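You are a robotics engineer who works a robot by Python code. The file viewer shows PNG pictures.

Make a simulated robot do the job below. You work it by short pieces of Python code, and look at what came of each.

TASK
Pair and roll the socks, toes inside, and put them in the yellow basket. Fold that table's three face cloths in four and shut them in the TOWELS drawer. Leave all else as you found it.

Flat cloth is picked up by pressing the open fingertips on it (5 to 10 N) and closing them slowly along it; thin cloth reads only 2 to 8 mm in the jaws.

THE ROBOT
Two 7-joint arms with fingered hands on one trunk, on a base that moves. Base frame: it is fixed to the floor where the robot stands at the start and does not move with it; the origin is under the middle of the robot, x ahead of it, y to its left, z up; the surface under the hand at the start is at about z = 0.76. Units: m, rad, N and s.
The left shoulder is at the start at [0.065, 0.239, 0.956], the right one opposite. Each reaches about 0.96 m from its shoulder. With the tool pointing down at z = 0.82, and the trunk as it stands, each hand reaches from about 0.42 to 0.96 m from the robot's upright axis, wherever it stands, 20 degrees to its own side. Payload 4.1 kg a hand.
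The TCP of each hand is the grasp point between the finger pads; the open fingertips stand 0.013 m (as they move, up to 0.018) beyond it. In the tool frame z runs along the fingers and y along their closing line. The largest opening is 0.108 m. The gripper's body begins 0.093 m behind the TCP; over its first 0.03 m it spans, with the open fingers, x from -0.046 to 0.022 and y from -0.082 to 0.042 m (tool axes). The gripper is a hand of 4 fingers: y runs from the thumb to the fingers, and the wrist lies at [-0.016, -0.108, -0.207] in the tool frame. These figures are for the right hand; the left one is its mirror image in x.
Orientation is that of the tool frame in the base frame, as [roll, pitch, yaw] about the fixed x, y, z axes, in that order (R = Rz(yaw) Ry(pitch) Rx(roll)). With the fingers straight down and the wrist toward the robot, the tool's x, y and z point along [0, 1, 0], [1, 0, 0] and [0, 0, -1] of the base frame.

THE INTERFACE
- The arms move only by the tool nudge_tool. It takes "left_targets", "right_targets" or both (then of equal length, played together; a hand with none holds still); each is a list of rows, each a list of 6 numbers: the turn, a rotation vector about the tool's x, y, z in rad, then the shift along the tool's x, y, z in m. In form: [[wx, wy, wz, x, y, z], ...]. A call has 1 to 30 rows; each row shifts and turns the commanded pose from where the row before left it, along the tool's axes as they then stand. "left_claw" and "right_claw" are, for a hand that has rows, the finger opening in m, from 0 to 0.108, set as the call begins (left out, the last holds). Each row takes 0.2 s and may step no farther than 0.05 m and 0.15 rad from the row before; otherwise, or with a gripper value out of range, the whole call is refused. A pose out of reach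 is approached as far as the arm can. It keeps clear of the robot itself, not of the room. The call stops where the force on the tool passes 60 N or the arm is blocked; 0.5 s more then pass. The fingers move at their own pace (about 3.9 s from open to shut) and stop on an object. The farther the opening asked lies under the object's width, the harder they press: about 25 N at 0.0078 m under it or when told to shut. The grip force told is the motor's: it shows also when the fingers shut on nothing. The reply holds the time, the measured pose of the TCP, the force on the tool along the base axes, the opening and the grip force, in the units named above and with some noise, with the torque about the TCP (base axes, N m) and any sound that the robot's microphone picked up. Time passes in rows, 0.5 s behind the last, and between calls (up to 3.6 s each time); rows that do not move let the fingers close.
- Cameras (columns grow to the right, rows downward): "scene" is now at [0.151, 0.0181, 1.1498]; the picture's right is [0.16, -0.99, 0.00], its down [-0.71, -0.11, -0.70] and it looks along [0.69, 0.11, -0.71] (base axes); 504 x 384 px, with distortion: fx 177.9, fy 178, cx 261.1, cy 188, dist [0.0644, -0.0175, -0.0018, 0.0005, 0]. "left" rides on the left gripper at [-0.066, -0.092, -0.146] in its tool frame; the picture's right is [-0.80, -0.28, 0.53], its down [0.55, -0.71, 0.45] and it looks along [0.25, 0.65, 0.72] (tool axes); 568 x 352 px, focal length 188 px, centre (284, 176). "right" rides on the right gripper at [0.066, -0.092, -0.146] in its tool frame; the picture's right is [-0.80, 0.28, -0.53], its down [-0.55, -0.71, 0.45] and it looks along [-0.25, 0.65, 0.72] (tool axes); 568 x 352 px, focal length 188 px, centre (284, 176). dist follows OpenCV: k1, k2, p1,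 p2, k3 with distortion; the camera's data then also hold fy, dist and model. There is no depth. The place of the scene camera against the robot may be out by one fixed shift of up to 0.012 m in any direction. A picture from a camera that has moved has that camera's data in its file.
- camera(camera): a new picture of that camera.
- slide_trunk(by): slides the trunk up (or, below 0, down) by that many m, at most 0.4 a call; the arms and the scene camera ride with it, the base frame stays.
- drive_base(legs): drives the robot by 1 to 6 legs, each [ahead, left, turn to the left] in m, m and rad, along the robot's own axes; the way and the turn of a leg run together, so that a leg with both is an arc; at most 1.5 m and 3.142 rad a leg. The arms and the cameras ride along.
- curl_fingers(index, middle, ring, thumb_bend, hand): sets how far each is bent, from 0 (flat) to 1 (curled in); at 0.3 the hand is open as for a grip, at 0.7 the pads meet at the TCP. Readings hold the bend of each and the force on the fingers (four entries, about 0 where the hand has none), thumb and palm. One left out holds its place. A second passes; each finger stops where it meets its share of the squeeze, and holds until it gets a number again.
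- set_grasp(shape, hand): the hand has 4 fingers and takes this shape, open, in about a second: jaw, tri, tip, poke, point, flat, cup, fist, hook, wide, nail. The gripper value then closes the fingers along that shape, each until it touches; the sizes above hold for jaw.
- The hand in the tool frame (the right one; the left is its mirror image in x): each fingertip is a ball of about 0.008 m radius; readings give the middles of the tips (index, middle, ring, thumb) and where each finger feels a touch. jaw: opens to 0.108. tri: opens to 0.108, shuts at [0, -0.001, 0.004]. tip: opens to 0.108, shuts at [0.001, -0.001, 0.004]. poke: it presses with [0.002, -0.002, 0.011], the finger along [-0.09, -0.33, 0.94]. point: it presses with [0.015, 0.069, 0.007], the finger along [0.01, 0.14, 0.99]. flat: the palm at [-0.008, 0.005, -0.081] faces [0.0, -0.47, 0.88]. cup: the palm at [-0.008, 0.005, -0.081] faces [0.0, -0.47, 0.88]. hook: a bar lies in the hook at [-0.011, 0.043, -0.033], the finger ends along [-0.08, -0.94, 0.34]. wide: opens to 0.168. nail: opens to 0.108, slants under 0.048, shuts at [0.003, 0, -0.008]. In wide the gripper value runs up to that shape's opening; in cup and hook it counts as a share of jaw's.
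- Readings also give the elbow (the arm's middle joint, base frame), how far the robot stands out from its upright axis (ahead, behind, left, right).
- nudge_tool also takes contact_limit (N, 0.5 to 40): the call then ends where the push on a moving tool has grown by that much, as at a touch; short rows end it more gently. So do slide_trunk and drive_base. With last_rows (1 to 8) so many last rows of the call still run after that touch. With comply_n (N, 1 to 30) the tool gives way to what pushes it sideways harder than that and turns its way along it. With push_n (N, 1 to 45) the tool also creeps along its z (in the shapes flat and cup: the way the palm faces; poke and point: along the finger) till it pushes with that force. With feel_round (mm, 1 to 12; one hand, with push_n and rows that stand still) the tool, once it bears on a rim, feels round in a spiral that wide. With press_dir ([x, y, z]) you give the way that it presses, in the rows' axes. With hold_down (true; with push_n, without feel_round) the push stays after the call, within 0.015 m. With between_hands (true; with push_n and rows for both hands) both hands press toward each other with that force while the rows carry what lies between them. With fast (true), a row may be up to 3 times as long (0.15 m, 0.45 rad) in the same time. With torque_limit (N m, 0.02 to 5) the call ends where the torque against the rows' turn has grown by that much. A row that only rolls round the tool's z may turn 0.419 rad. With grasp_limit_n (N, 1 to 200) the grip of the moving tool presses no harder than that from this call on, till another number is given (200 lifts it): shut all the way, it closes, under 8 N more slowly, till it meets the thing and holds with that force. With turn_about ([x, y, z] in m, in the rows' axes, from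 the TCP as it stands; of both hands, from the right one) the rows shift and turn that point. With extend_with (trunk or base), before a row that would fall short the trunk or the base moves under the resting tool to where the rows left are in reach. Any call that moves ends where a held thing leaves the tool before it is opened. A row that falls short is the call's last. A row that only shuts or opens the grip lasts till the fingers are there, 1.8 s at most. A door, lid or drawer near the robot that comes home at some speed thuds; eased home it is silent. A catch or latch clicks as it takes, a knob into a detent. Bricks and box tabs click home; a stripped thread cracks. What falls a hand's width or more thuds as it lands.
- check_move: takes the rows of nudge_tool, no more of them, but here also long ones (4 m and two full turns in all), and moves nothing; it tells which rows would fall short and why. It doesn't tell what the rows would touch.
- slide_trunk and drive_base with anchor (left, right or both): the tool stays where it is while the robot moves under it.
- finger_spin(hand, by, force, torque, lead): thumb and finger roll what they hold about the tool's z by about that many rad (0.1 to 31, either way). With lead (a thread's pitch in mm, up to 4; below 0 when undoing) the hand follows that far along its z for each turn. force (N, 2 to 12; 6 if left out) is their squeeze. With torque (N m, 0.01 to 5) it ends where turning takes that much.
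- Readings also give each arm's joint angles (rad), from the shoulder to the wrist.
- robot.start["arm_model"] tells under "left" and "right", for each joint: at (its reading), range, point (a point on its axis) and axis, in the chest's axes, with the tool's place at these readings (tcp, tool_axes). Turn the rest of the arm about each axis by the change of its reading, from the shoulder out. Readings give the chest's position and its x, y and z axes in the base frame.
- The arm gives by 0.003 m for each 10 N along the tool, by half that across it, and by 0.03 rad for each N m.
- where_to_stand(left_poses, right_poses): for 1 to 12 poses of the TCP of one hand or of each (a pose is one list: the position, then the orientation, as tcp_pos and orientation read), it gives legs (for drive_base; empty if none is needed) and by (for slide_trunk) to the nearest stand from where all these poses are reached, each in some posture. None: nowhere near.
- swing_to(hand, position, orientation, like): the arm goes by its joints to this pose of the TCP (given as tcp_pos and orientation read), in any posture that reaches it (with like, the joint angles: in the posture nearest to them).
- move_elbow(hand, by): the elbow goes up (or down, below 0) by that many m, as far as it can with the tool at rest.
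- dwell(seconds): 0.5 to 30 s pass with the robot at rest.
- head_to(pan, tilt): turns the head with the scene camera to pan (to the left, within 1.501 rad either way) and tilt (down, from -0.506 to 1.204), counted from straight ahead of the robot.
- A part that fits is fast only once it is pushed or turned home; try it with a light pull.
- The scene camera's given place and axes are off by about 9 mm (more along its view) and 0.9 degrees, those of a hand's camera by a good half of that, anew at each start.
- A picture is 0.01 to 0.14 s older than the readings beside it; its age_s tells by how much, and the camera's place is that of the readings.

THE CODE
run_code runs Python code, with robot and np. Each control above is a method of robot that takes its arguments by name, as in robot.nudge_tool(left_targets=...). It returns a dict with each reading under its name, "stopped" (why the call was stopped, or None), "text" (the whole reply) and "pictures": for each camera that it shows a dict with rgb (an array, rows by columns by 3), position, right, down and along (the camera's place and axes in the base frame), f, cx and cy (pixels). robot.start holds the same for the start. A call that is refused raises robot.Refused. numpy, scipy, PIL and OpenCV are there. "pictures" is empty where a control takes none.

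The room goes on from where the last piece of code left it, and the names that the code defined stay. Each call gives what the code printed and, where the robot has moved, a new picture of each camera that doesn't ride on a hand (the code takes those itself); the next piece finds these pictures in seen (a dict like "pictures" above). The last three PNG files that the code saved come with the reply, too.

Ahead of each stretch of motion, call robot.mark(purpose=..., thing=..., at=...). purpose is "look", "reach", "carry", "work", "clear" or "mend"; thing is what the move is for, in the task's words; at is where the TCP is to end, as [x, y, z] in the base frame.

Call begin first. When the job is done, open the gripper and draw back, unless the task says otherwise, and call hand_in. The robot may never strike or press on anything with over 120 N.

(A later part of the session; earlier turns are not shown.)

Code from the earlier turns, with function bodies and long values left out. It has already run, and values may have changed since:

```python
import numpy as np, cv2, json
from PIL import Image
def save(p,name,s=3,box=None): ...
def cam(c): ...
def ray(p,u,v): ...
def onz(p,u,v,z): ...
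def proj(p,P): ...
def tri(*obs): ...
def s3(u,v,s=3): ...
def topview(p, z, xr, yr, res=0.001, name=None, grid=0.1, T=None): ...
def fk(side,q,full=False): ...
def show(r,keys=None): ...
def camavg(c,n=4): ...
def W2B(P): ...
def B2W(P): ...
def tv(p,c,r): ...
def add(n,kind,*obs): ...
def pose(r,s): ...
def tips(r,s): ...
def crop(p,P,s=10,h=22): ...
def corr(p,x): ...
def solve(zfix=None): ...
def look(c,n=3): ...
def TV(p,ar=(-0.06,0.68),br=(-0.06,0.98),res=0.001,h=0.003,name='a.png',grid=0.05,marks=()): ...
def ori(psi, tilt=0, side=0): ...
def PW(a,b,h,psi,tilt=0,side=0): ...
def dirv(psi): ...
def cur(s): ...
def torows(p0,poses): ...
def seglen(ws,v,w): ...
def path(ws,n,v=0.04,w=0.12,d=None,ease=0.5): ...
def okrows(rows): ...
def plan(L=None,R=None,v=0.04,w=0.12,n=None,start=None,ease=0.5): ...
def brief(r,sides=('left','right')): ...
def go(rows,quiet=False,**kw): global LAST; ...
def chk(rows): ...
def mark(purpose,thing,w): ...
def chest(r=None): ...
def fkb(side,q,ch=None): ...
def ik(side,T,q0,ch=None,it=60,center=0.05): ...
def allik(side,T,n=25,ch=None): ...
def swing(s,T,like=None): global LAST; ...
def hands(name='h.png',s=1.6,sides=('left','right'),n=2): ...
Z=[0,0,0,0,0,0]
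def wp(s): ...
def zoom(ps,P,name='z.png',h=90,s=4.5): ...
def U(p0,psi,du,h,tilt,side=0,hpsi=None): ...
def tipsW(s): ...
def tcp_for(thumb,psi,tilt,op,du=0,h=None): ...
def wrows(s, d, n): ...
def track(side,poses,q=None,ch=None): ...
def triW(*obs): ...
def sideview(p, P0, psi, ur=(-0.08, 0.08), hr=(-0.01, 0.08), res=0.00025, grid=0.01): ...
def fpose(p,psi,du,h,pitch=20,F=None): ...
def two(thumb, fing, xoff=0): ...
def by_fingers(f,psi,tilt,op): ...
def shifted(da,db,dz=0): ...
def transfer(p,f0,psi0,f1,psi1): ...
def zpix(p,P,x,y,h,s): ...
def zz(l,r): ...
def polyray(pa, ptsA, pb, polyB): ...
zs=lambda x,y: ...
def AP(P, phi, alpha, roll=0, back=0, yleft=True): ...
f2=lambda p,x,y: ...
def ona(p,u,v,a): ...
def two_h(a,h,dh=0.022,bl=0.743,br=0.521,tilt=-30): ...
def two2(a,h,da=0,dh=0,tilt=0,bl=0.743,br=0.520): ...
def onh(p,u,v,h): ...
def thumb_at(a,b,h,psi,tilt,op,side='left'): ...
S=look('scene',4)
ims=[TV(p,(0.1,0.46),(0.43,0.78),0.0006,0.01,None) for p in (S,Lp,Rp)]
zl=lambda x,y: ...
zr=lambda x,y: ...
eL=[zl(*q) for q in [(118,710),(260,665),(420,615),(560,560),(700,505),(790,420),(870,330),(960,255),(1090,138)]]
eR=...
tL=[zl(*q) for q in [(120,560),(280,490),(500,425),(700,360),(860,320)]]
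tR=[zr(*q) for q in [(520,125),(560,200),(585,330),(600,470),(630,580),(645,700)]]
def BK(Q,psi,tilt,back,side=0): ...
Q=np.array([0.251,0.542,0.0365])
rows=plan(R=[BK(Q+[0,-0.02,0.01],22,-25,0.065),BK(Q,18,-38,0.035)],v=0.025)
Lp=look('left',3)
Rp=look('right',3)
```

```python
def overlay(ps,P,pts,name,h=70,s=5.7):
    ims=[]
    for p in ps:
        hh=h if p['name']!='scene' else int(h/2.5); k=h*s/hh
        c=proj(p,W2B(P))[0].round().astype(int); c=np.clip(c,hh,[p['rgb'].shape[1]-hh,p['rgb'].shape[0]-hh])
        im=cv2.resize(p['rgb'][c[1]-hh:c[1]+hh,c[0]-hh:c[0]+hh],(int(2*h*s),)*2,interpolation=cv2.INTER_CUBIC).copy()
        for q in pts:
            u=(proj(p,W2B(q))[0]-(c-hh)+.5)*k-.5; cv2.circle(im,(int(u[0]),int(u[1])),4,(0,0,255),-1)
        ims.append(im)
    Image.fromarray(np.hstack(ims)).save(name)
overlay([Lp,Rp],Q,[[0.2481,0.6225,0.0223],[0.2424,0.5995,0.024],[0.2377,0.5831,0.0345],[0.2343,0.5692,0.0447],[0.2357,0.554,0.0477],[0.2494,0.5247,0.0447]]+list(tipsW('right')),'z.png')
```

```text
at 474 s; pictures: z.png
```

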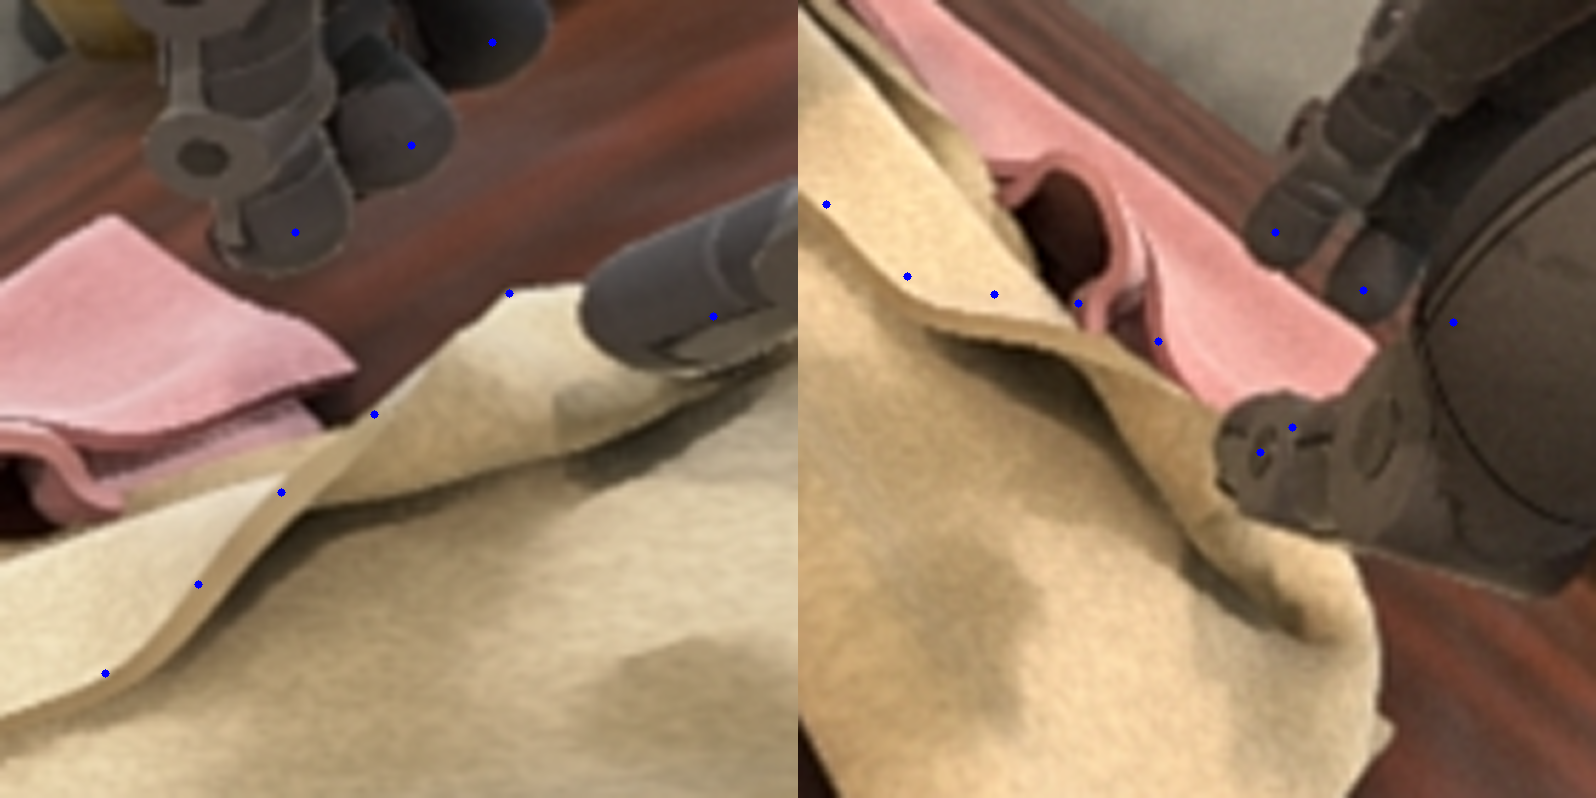

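```python
Q=np.array([0.252,0.541,0.0325])
rows=plan(R=[BK(Q,18,-35,0.0)],v=0.012)
r=go(rows,quiet=True)
Lp=look('left',2); Rp=look('right',2); overlay([Lp,Rp],Q,[],'z0.png')
r=go(dict(right_targets=[Z]*5),right_claw=0); print(r['right_fingertips'])
Lp=look('left',2); Rp=look('right',2); overlay([Lp,Rp],Q,[],'z.png')
```

```text
t 477.9 stopped: None
  right W [0.2494 0.5406 0.0355] psi 17.9 tilt -35.1 side 0.2 F [-0.7, -0.6, -1.9] open 0.0 grip 25.1 ff [0.0, 0.0, 0.1, 0.1, 0.0, 0.1] q [1.07, 0.76, -1.64, 1.64, -0.42, -0.85, 2.0]
  extra {'left_mean force': [0.04, -1.94, 1.0], 'right_mean force': [-0.57, -0.74, -1.89], "right joints allow a turn about the tool's z of": [1.047, -4.538], 'stops so far': 1}
[[0.01, 0.0017, 0.0047], [-0.0101, 0.0058, 0.0047], [-0.028, 0.0011, 0.0017], [0.0007, -0.009, 0.0046]]
at 478 s; pictures: scene, z0.png, z.png
```

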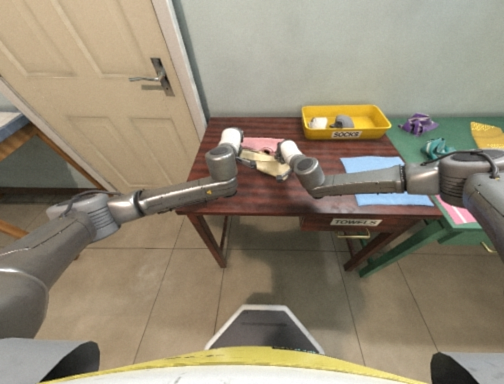

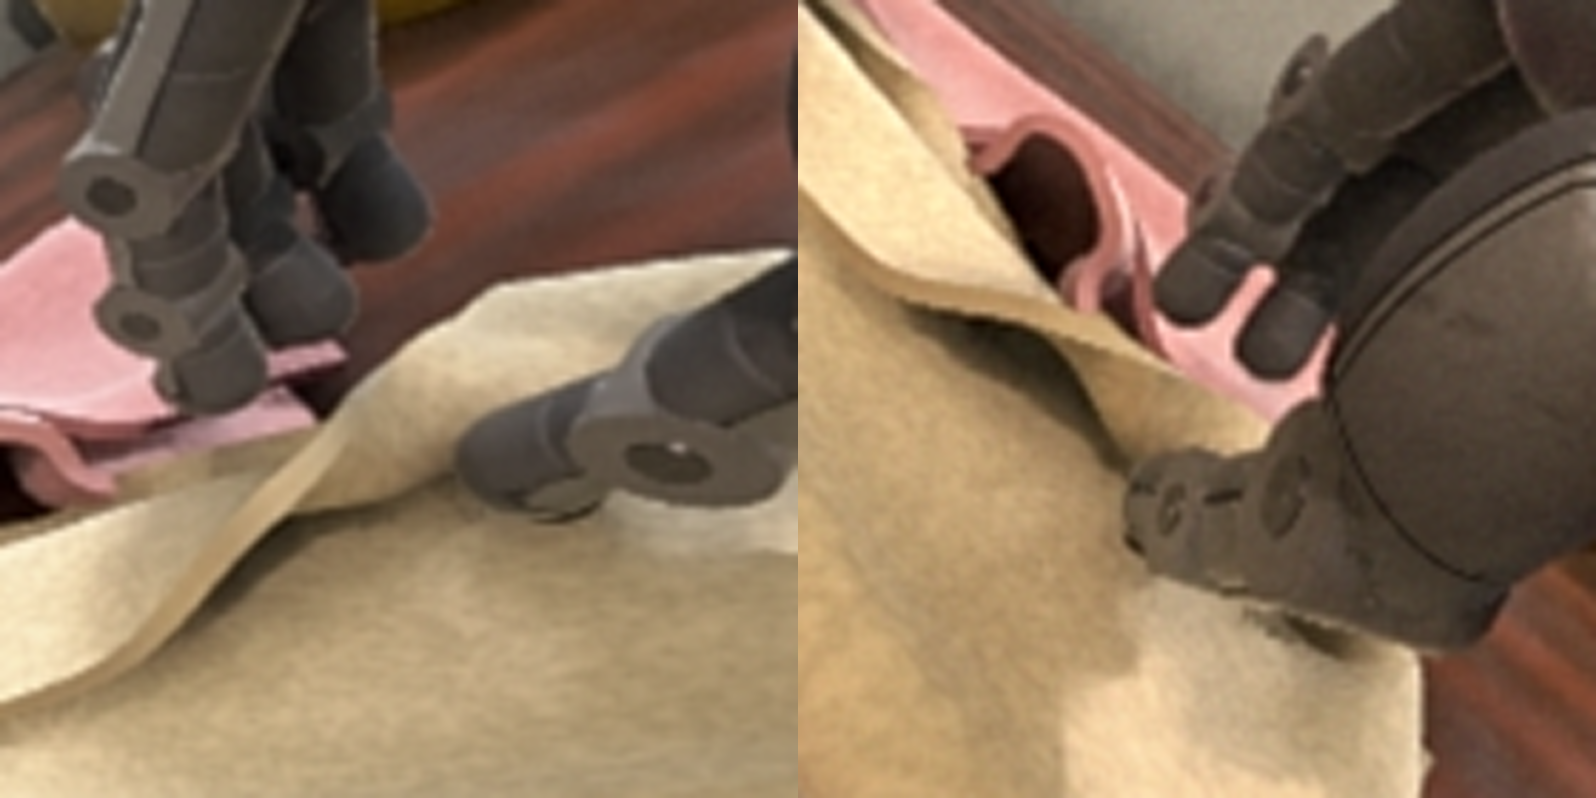

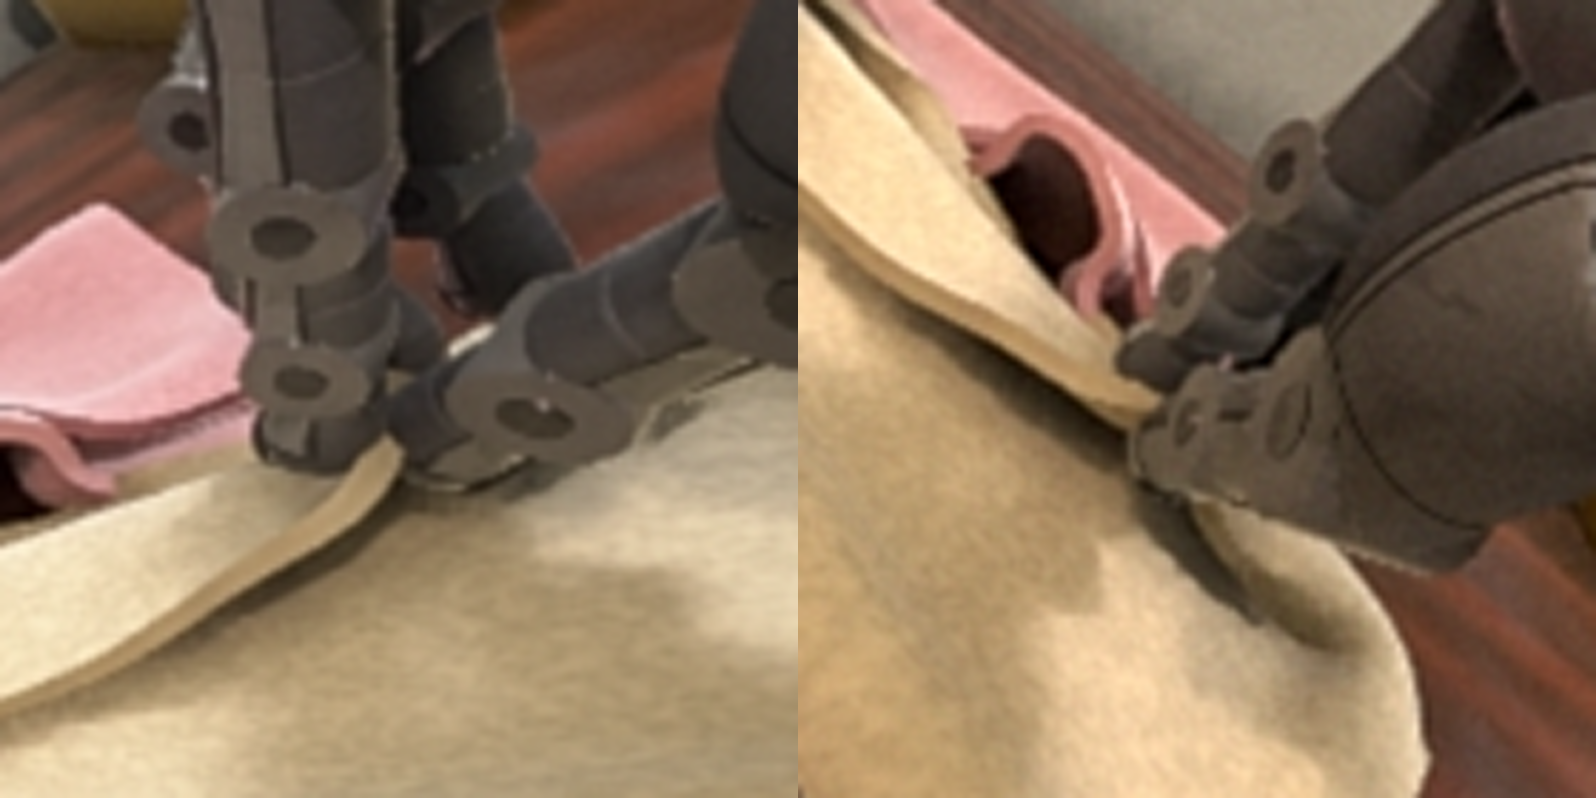

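```python
mark('mend','yellow face cloth',[0.2,0.525,0.13])
rows=plan(R=[PW(0.235,0.537,0.075,14,-25),PW(0.205,0.53,0.135,5,-12)],v=0.015)
r=go(rows); print(r['right_fingertips'])
S=look('scene',4); Lp=look('left',3); Rp=look('right',3)
save(Lp,'l.png',2); save(Rp,'r.png',2); save(S,'s.png',8,(215,105,325,205))
```

```text
t 480.0 stopped: None
  right W [0.2052 0.5299 0.1355] psi 5.1 tilt -11.9 side -0.0 F [-0.2, -0.9, -3.3] open 0.0 grip 24.8 ff [0.1, 0.0, 0.0, 0.0, 0.0, 0.0] q [1.46, 0.84, -1.69, 2.01, 0.5, -1.16, 1.78]
  extra {"right joints allow a turn about the tool's z of": [1.571, -6.283], 'stops so far': 1}
[[0.0106, 0.0014, 0.0031], [-0.0107, 0.0022, 0.0051], [-0.028, 0.0011, 0.0017], [0.0008, -0.0072, 0.0044]]
at 480 s; pictures: scene, l.png, r.png, s.png
```

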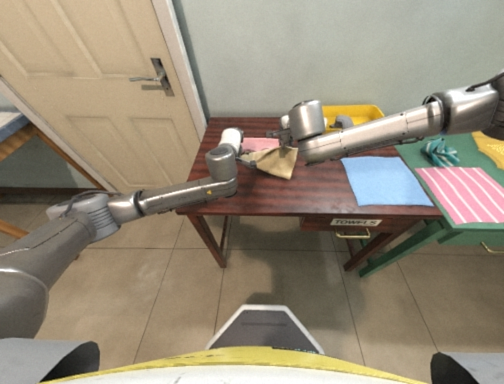

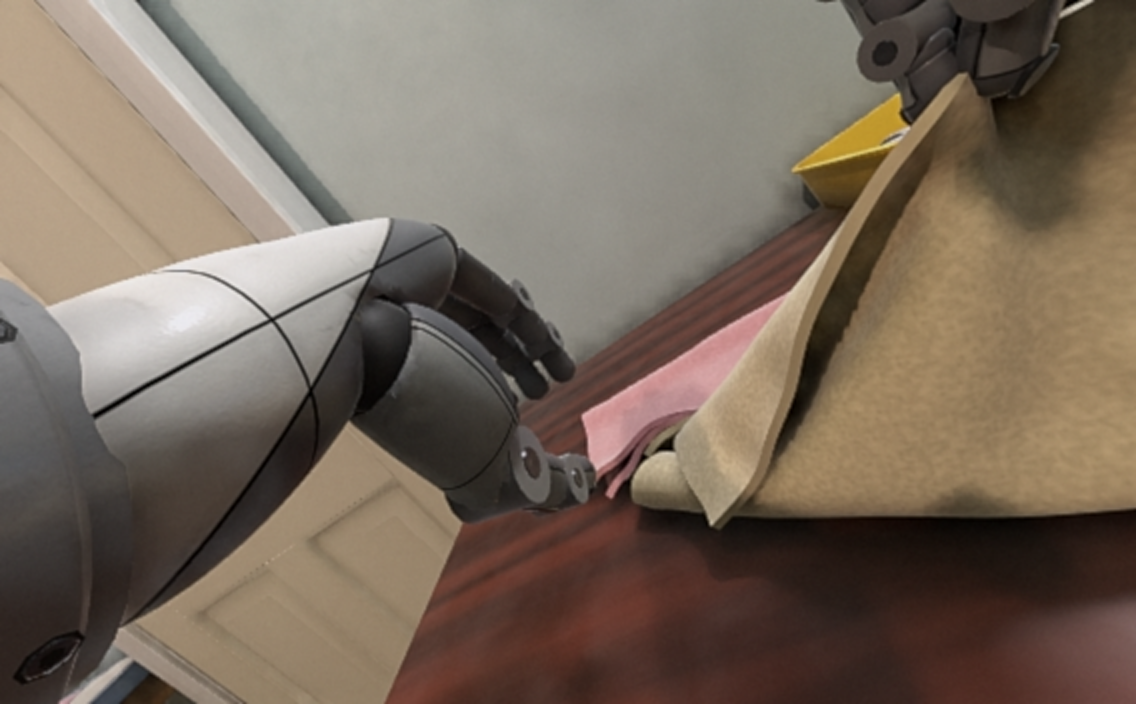

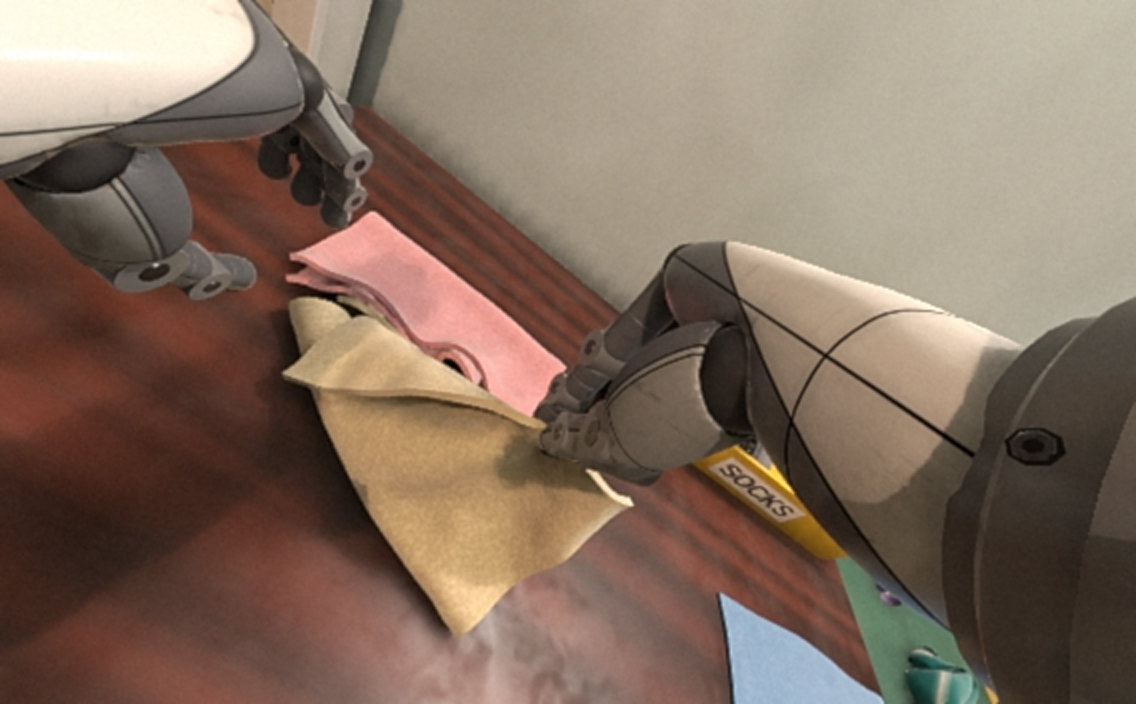

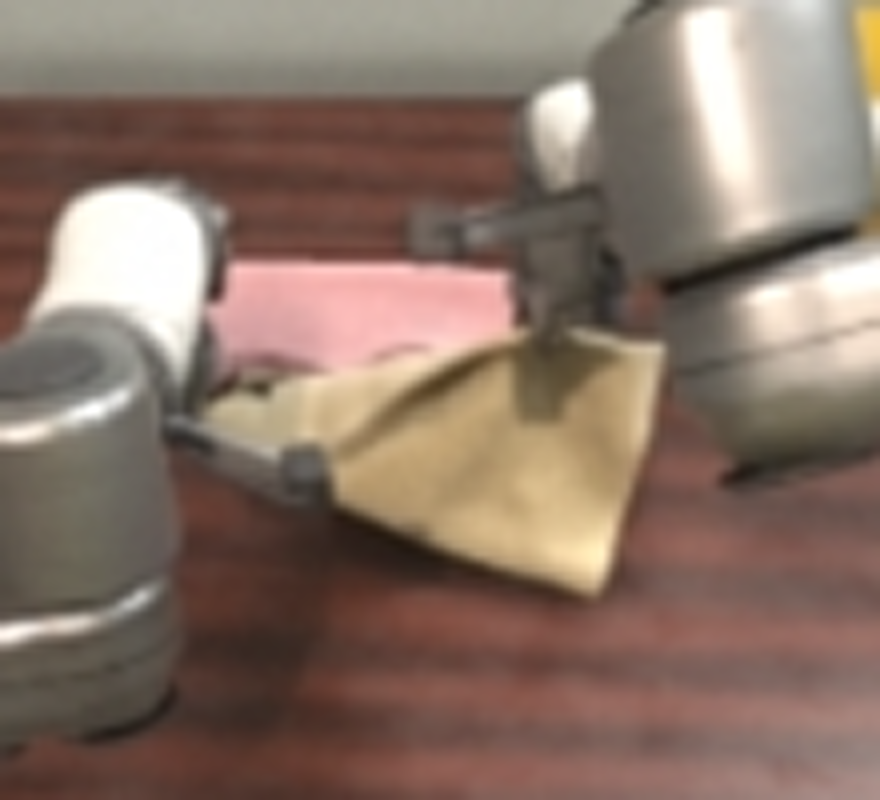

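```python
print('OL',triW(f2(Lp,716,527),f2(Rp,284,375)))
print('OR',triW((S,215+665/8,105+345/8),f2(Rp,631,503)))
eL=[f2(Lp,*q) for q in [(716,527),(752,490),(785,410),(810,330),(845,230),(900,150),(962,78)]]
eR=[f2(Rp,*q) for q in [(284,375),(320,390),(380,394),(440,398),(490,410),(540,430)]]
for x in polyray(Lp,eL,Rp,eR): print('edge',x)
sL=[f2(Lp,*q) for q in [(712,524),(700,500),(685,475),(675,445)]]
sR=[f2(Rp,*q) for q in [(284,375),(305,350),(330,330),(360,316)]]
for x in polyray(Lp,sL,Rp,sR): print('side',x)
zoom([Lp,Rp],[0.23,0.67,0.03],'z.png',45,9)
```

```text
OL (array([0.2174, 0.6675, 0.0249]), [0.0007, 0.0007])
OR (array([0.2044, 0.475 , 0.1207]), [0.0005, 0.0005])
edge (array([0.2182, 0.6682, 0.0247]), 1.2)
edge (array([0.2117, 0.6455, 0.04  ]), 0.2)
edge (array([0.2064, 0.6195, 0.0694]), 0.1)
edge (array([0.1966, 0.6027, 0.0974]), 0.1)
edge (array([0.1921, 0.5847, 0.1203]), 0.1)
edge (array([0.1939, 0.5651, 0.1299]), 0.1)
edge (array([0.1935, 0.5483, 0.1364]), 0.0)
side (array([0.2281, 0.671 , 0.0173]), 0.1)
side (array([0.2322, 0.6695, 0.0289]), 0.1)
side (array([0.2564, 0.6729, 0.0263]), 0.1)
side (array([0.2942, 0.6739, 0.0203]), 1.6)
at 480 s; pictures: z.png
```

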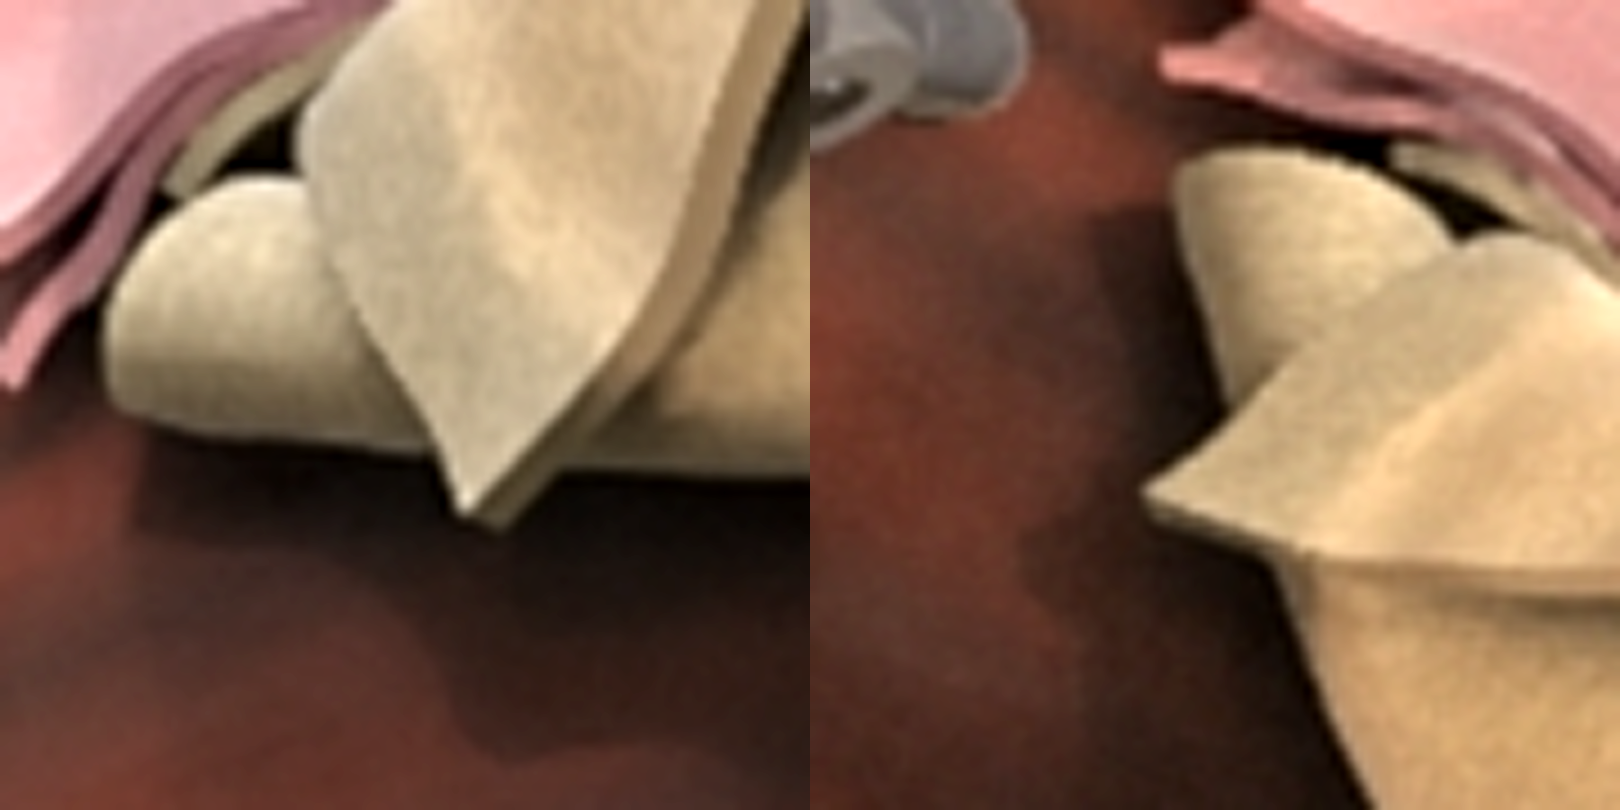

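```python
op=0.024
mark('reach','yellow face cloth',[0.228,0.657,0.038])
rows=plan(L=[thumb_at(0.185,0.675,0.055,0,-38,op),thumb_at(0.19,0.66,0.021,0,-42,op),thumb_at(0.225,0.657,0.0175,0,-42,op)],v=0.015); chk(rows)
r=go(rows,left_claw=op,contact_limit=8); print(tipsW('left').round(4))
Lp=look('left',3); Rp=look('right',3); zoom([Lp,Rp],[0.228,0.657,0.03],'z.png',50,8); save(Rp,'r.png',2)
```

```text
9 rows: every row is in reach
left fingertips at the last pose, as now bent (base frame): [[0.967, 0.717, 0.827], [0.971, 0.734, 0.828], [0.972, 0.752, 0.83], [0.928, 0.733, 0.791]]
t 486.0 stopped: None
  left W [0.239  0.6551 0.0331] psi 0.2 tilt -42.2 side 0.2 F [0.5, -1.3, 0.3] open 0.0241 grip 0.1 ff [0.0, 0.0, 0.0, 0.1, 0.0, 0.0] q [0.7, 0.5, -1.2, 1.6, -0.6, -1.16, 1.67]
  extra {"left joints allow a turn about the tool's z of": [3.491, -1.571], 'stops so far': 1}
[[0.2556 0.6459 0.0428]
 [0.2569 0.6657 0.0441]
 [0.2541 0.6827 0.046 ]
 [0.2266 0.6569 0.0186]]
at 486 s; pictures: scene, z.png, r.png
```

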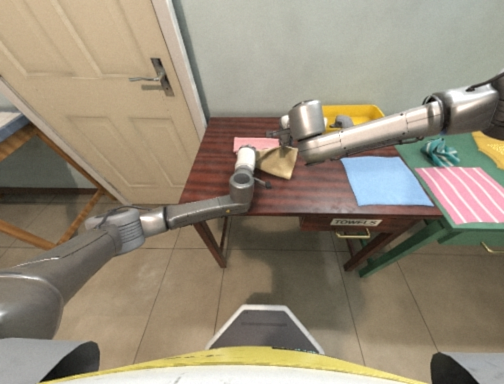

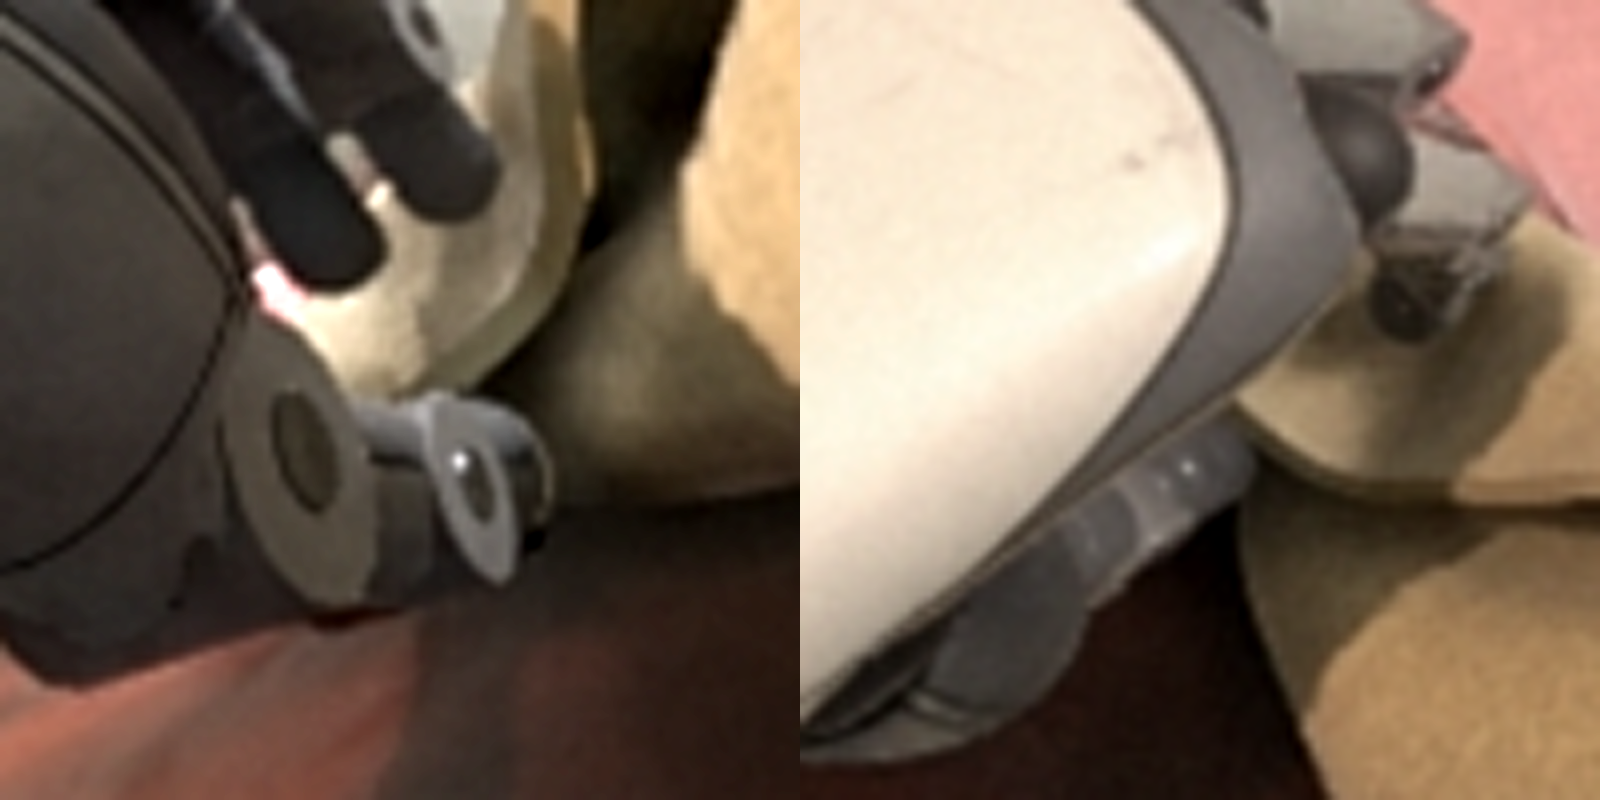

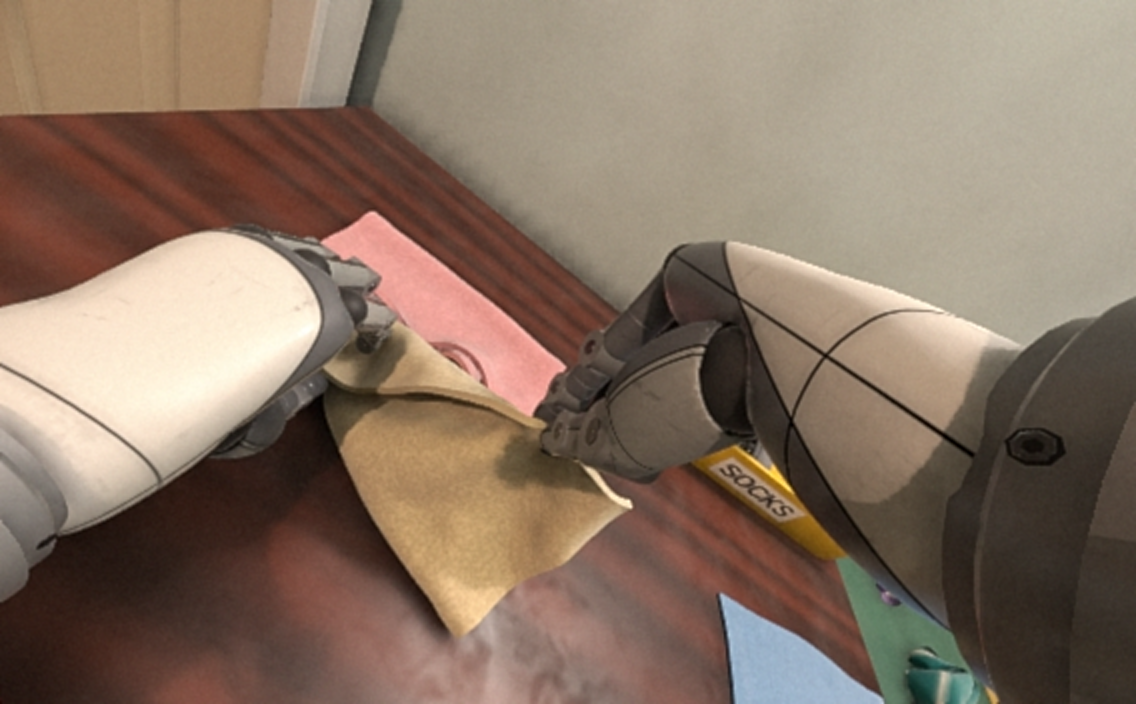

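```python
print(wp('left'),wp('right'))
print(tipsW('left')); print(tipsW('right'))
ps=look('scene',3); pl=look('left',3); pr=look('right',3)
save(ps,'s.png',2); save(pl,'l.png',2); save(pr,'r.png',2)
```

```text
[0.23904901 0.65511884 0.0331    ] [0.2054499  0.52985245 0.1354    ]
[[0.2556343  0.6458593  0.04281232]
 [0.25688444 0.66566102 0.0440809 ]
 [0.25414441 0.68274387 0.04603239]
 [0.22657914 0.65691006 0.01856405]]
[[0.20971255 0.53887311 0.1317644 ]
 [0.20960465 0.51948456 0.13086293]
 [0.20939314 0.50209481 0.13396321]
 [0.20101928 0.53115864 0.13153174]]
at 486 s; pictures: s.png, l.png, r.png
```

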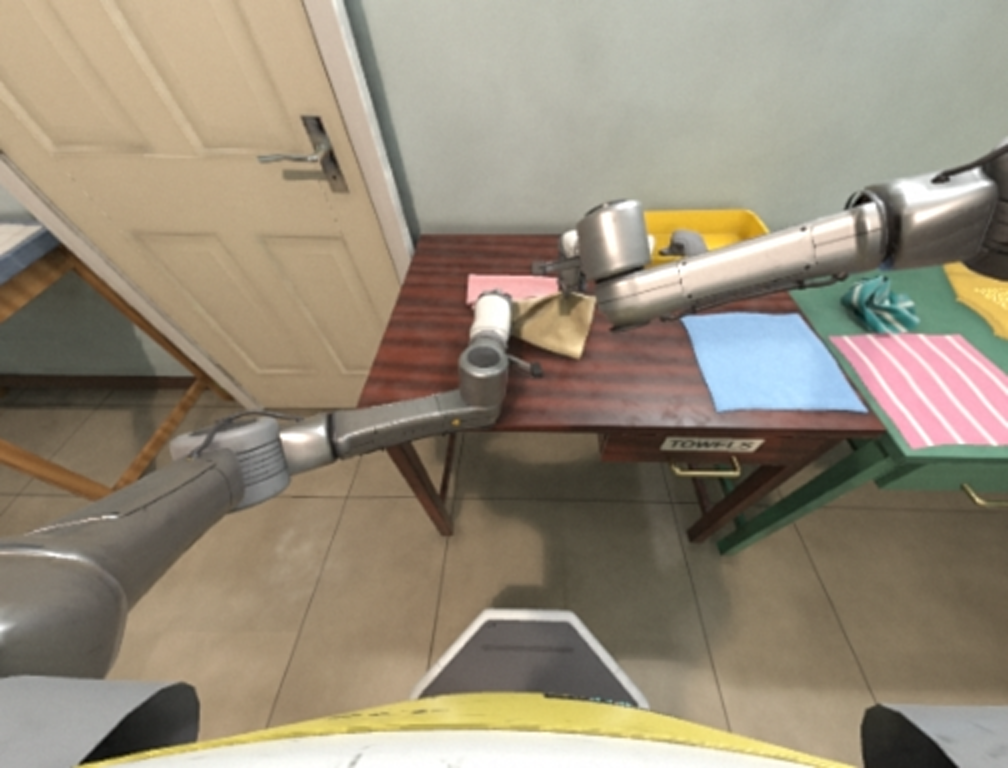

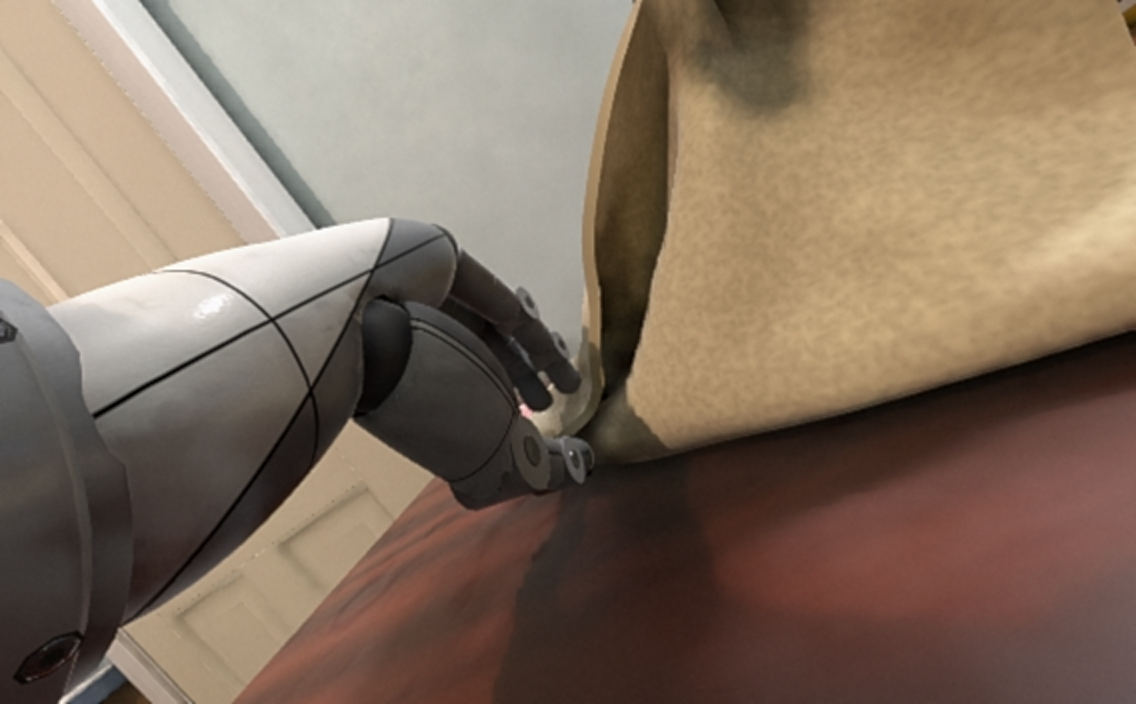

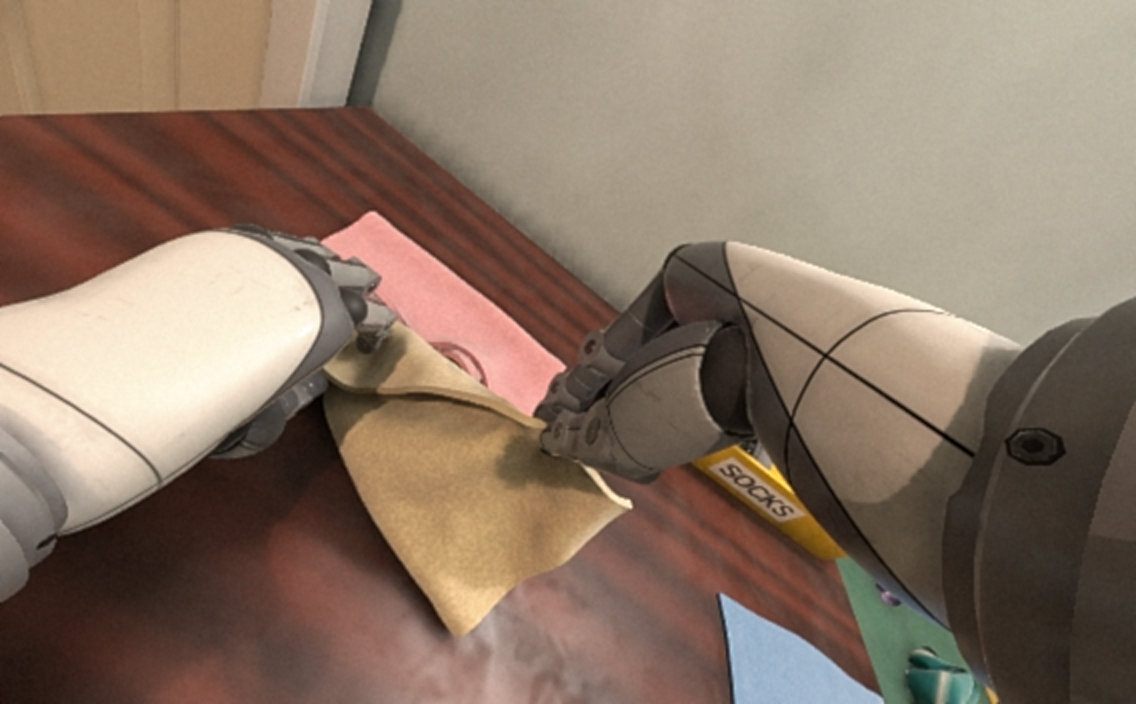

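```python
zoom([pl,pr],[0.24,0.655,0.03],'z.png',h=60,s=6)
```

```text
at 486 s; pictures: z.png
```

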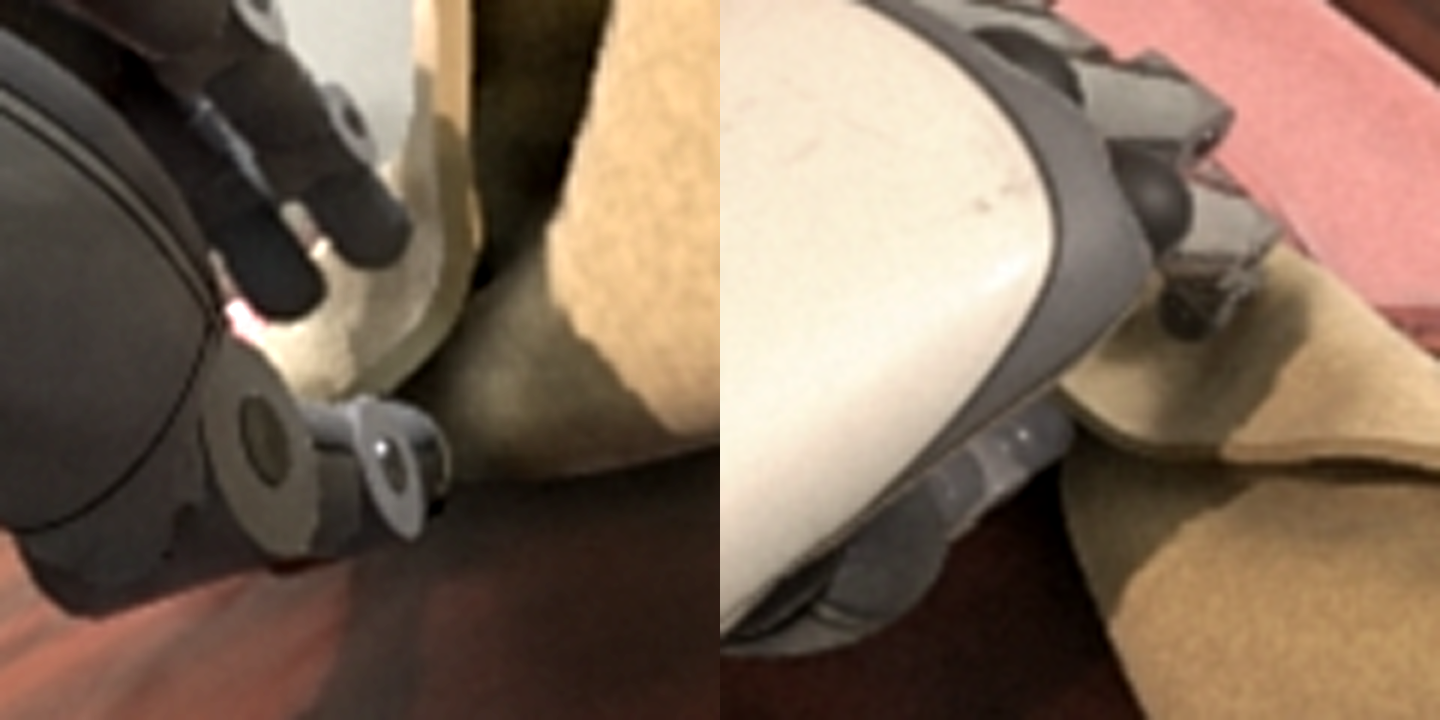

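```python
mark('mend','yellow face cloth',[0.233,0.657,0.037])
rows=plan(L=[PW(0.233,0.657,0.037,0,-42)],n=5,ease=0)
rows['left_targets']+= [Z]*3
go(rows,left_claw=0.0)
print(tipsW('left'))
ps=look('scene',3); pl=look('left',3); pr=look('right',3)
zoom([pl,pr],wp('left'),'z.png',h=60,s=6)
save(pr,'r.png',2)
```

```text
t 488.1 stopped: None
  left W [0.2328 0.6565 0.0363] psi -0.3 tilt -42.1 side 0.2 F [1.3, -1.8, 0.4] open 0.0 grip 24.8 ff [0.0, 0.0, 0.0, 0.0, 0.0, 0.0] q [0.7, 0.52, -1.2, 1.63, -0.6, -1.17, 1.66]
  extra {'left_mean force': [1.32, -1.88, 0.42], 'right_mean force': [0.09, -1.24, -3.16], "left joints allow a turn about the tool's z of": [3.491, -1.745], 'stops so far': 1}
[[0.23992761 0.64628222 0.03624961]
 [0.22955172 0.66806109 0.03170192]
 [0.23210814 0.68453106 0.03560766]
 [0.23061088 0.65626641 0.02876533]]
at 488 s; pictures: scene, z.png, r.png
```

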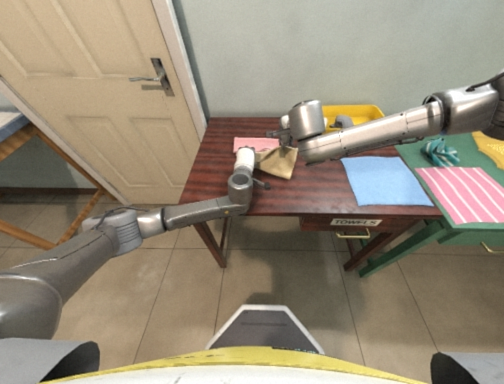

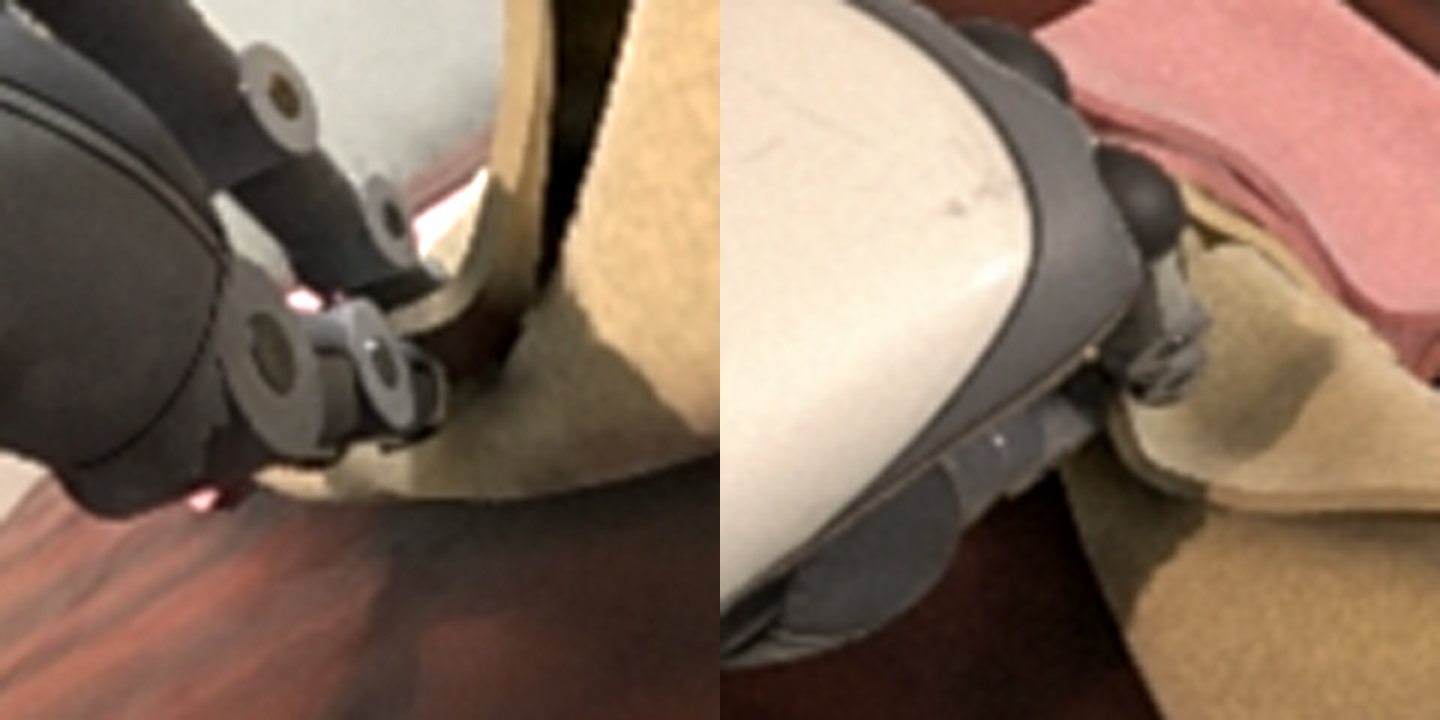

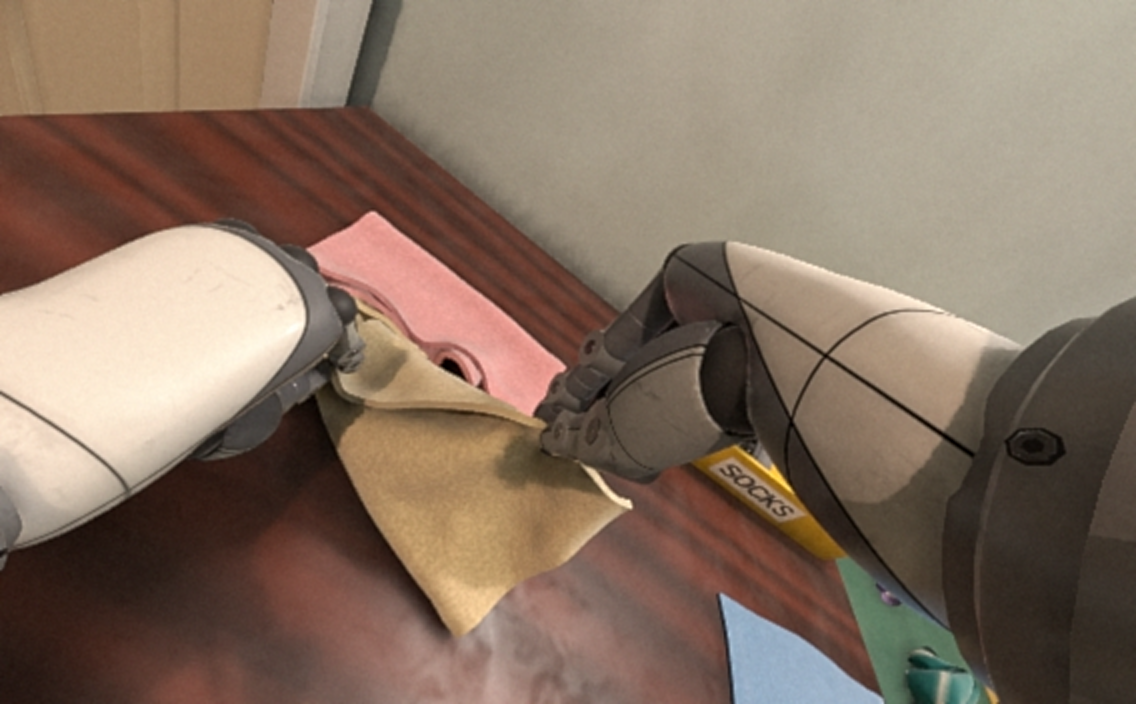

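```python
mark('mend','yellow face cloth',[0.215,0.675,0.15])
rows=plan(L=[PW(0.226,0.664,0.075,0,-38),PW(0.215,0.675,0.15,0,-25)],R=[PW(0.207,0.527,0.14,4,-13),PW(0.215,0.520,0.15,0,-15)],v=0.018,w=0.06)
go(rows)
ps=look('scene',3); pl=look('left',3); pr=look('right',3)
save(pl,'l.png',2); save(pr,'r.png',2)
```

```text
t 490.1 stopped: None
  left W [0.2149 0.6764 0.1502] psi 0.1 tilt -24.7 side -0.1 F [0.0, -1.6, -0.9] open 0.0 grip 25.1 ff [0.0, 0.0, 0.0, 0.0, 0.1, 0.1] q [0.87, 0.62, -1.02, 1.98, 0.04, -1.48, 1.32]
  right W [0.2145 0.5204 0.1499] psi 0.1 tilt -14.8 side 0.0 F [-0.9, -1.6, -1.5] open 0.0 grip 25.0 ff [0.0, 0.0, 0.1, 0.1, 0.0, 0.0] q [1.46, 0.84, -1.67, 2.01, 0.48, -1.25, 1.84]
  extra {"left joints allow a turn about the tool's z of": [4.014, -0.524], "right joints allow a turn about the tool's z of": [0.698, -6.283], 'stops so far': 1}
at 491 s; pictures: scene, l.png, r.png
```

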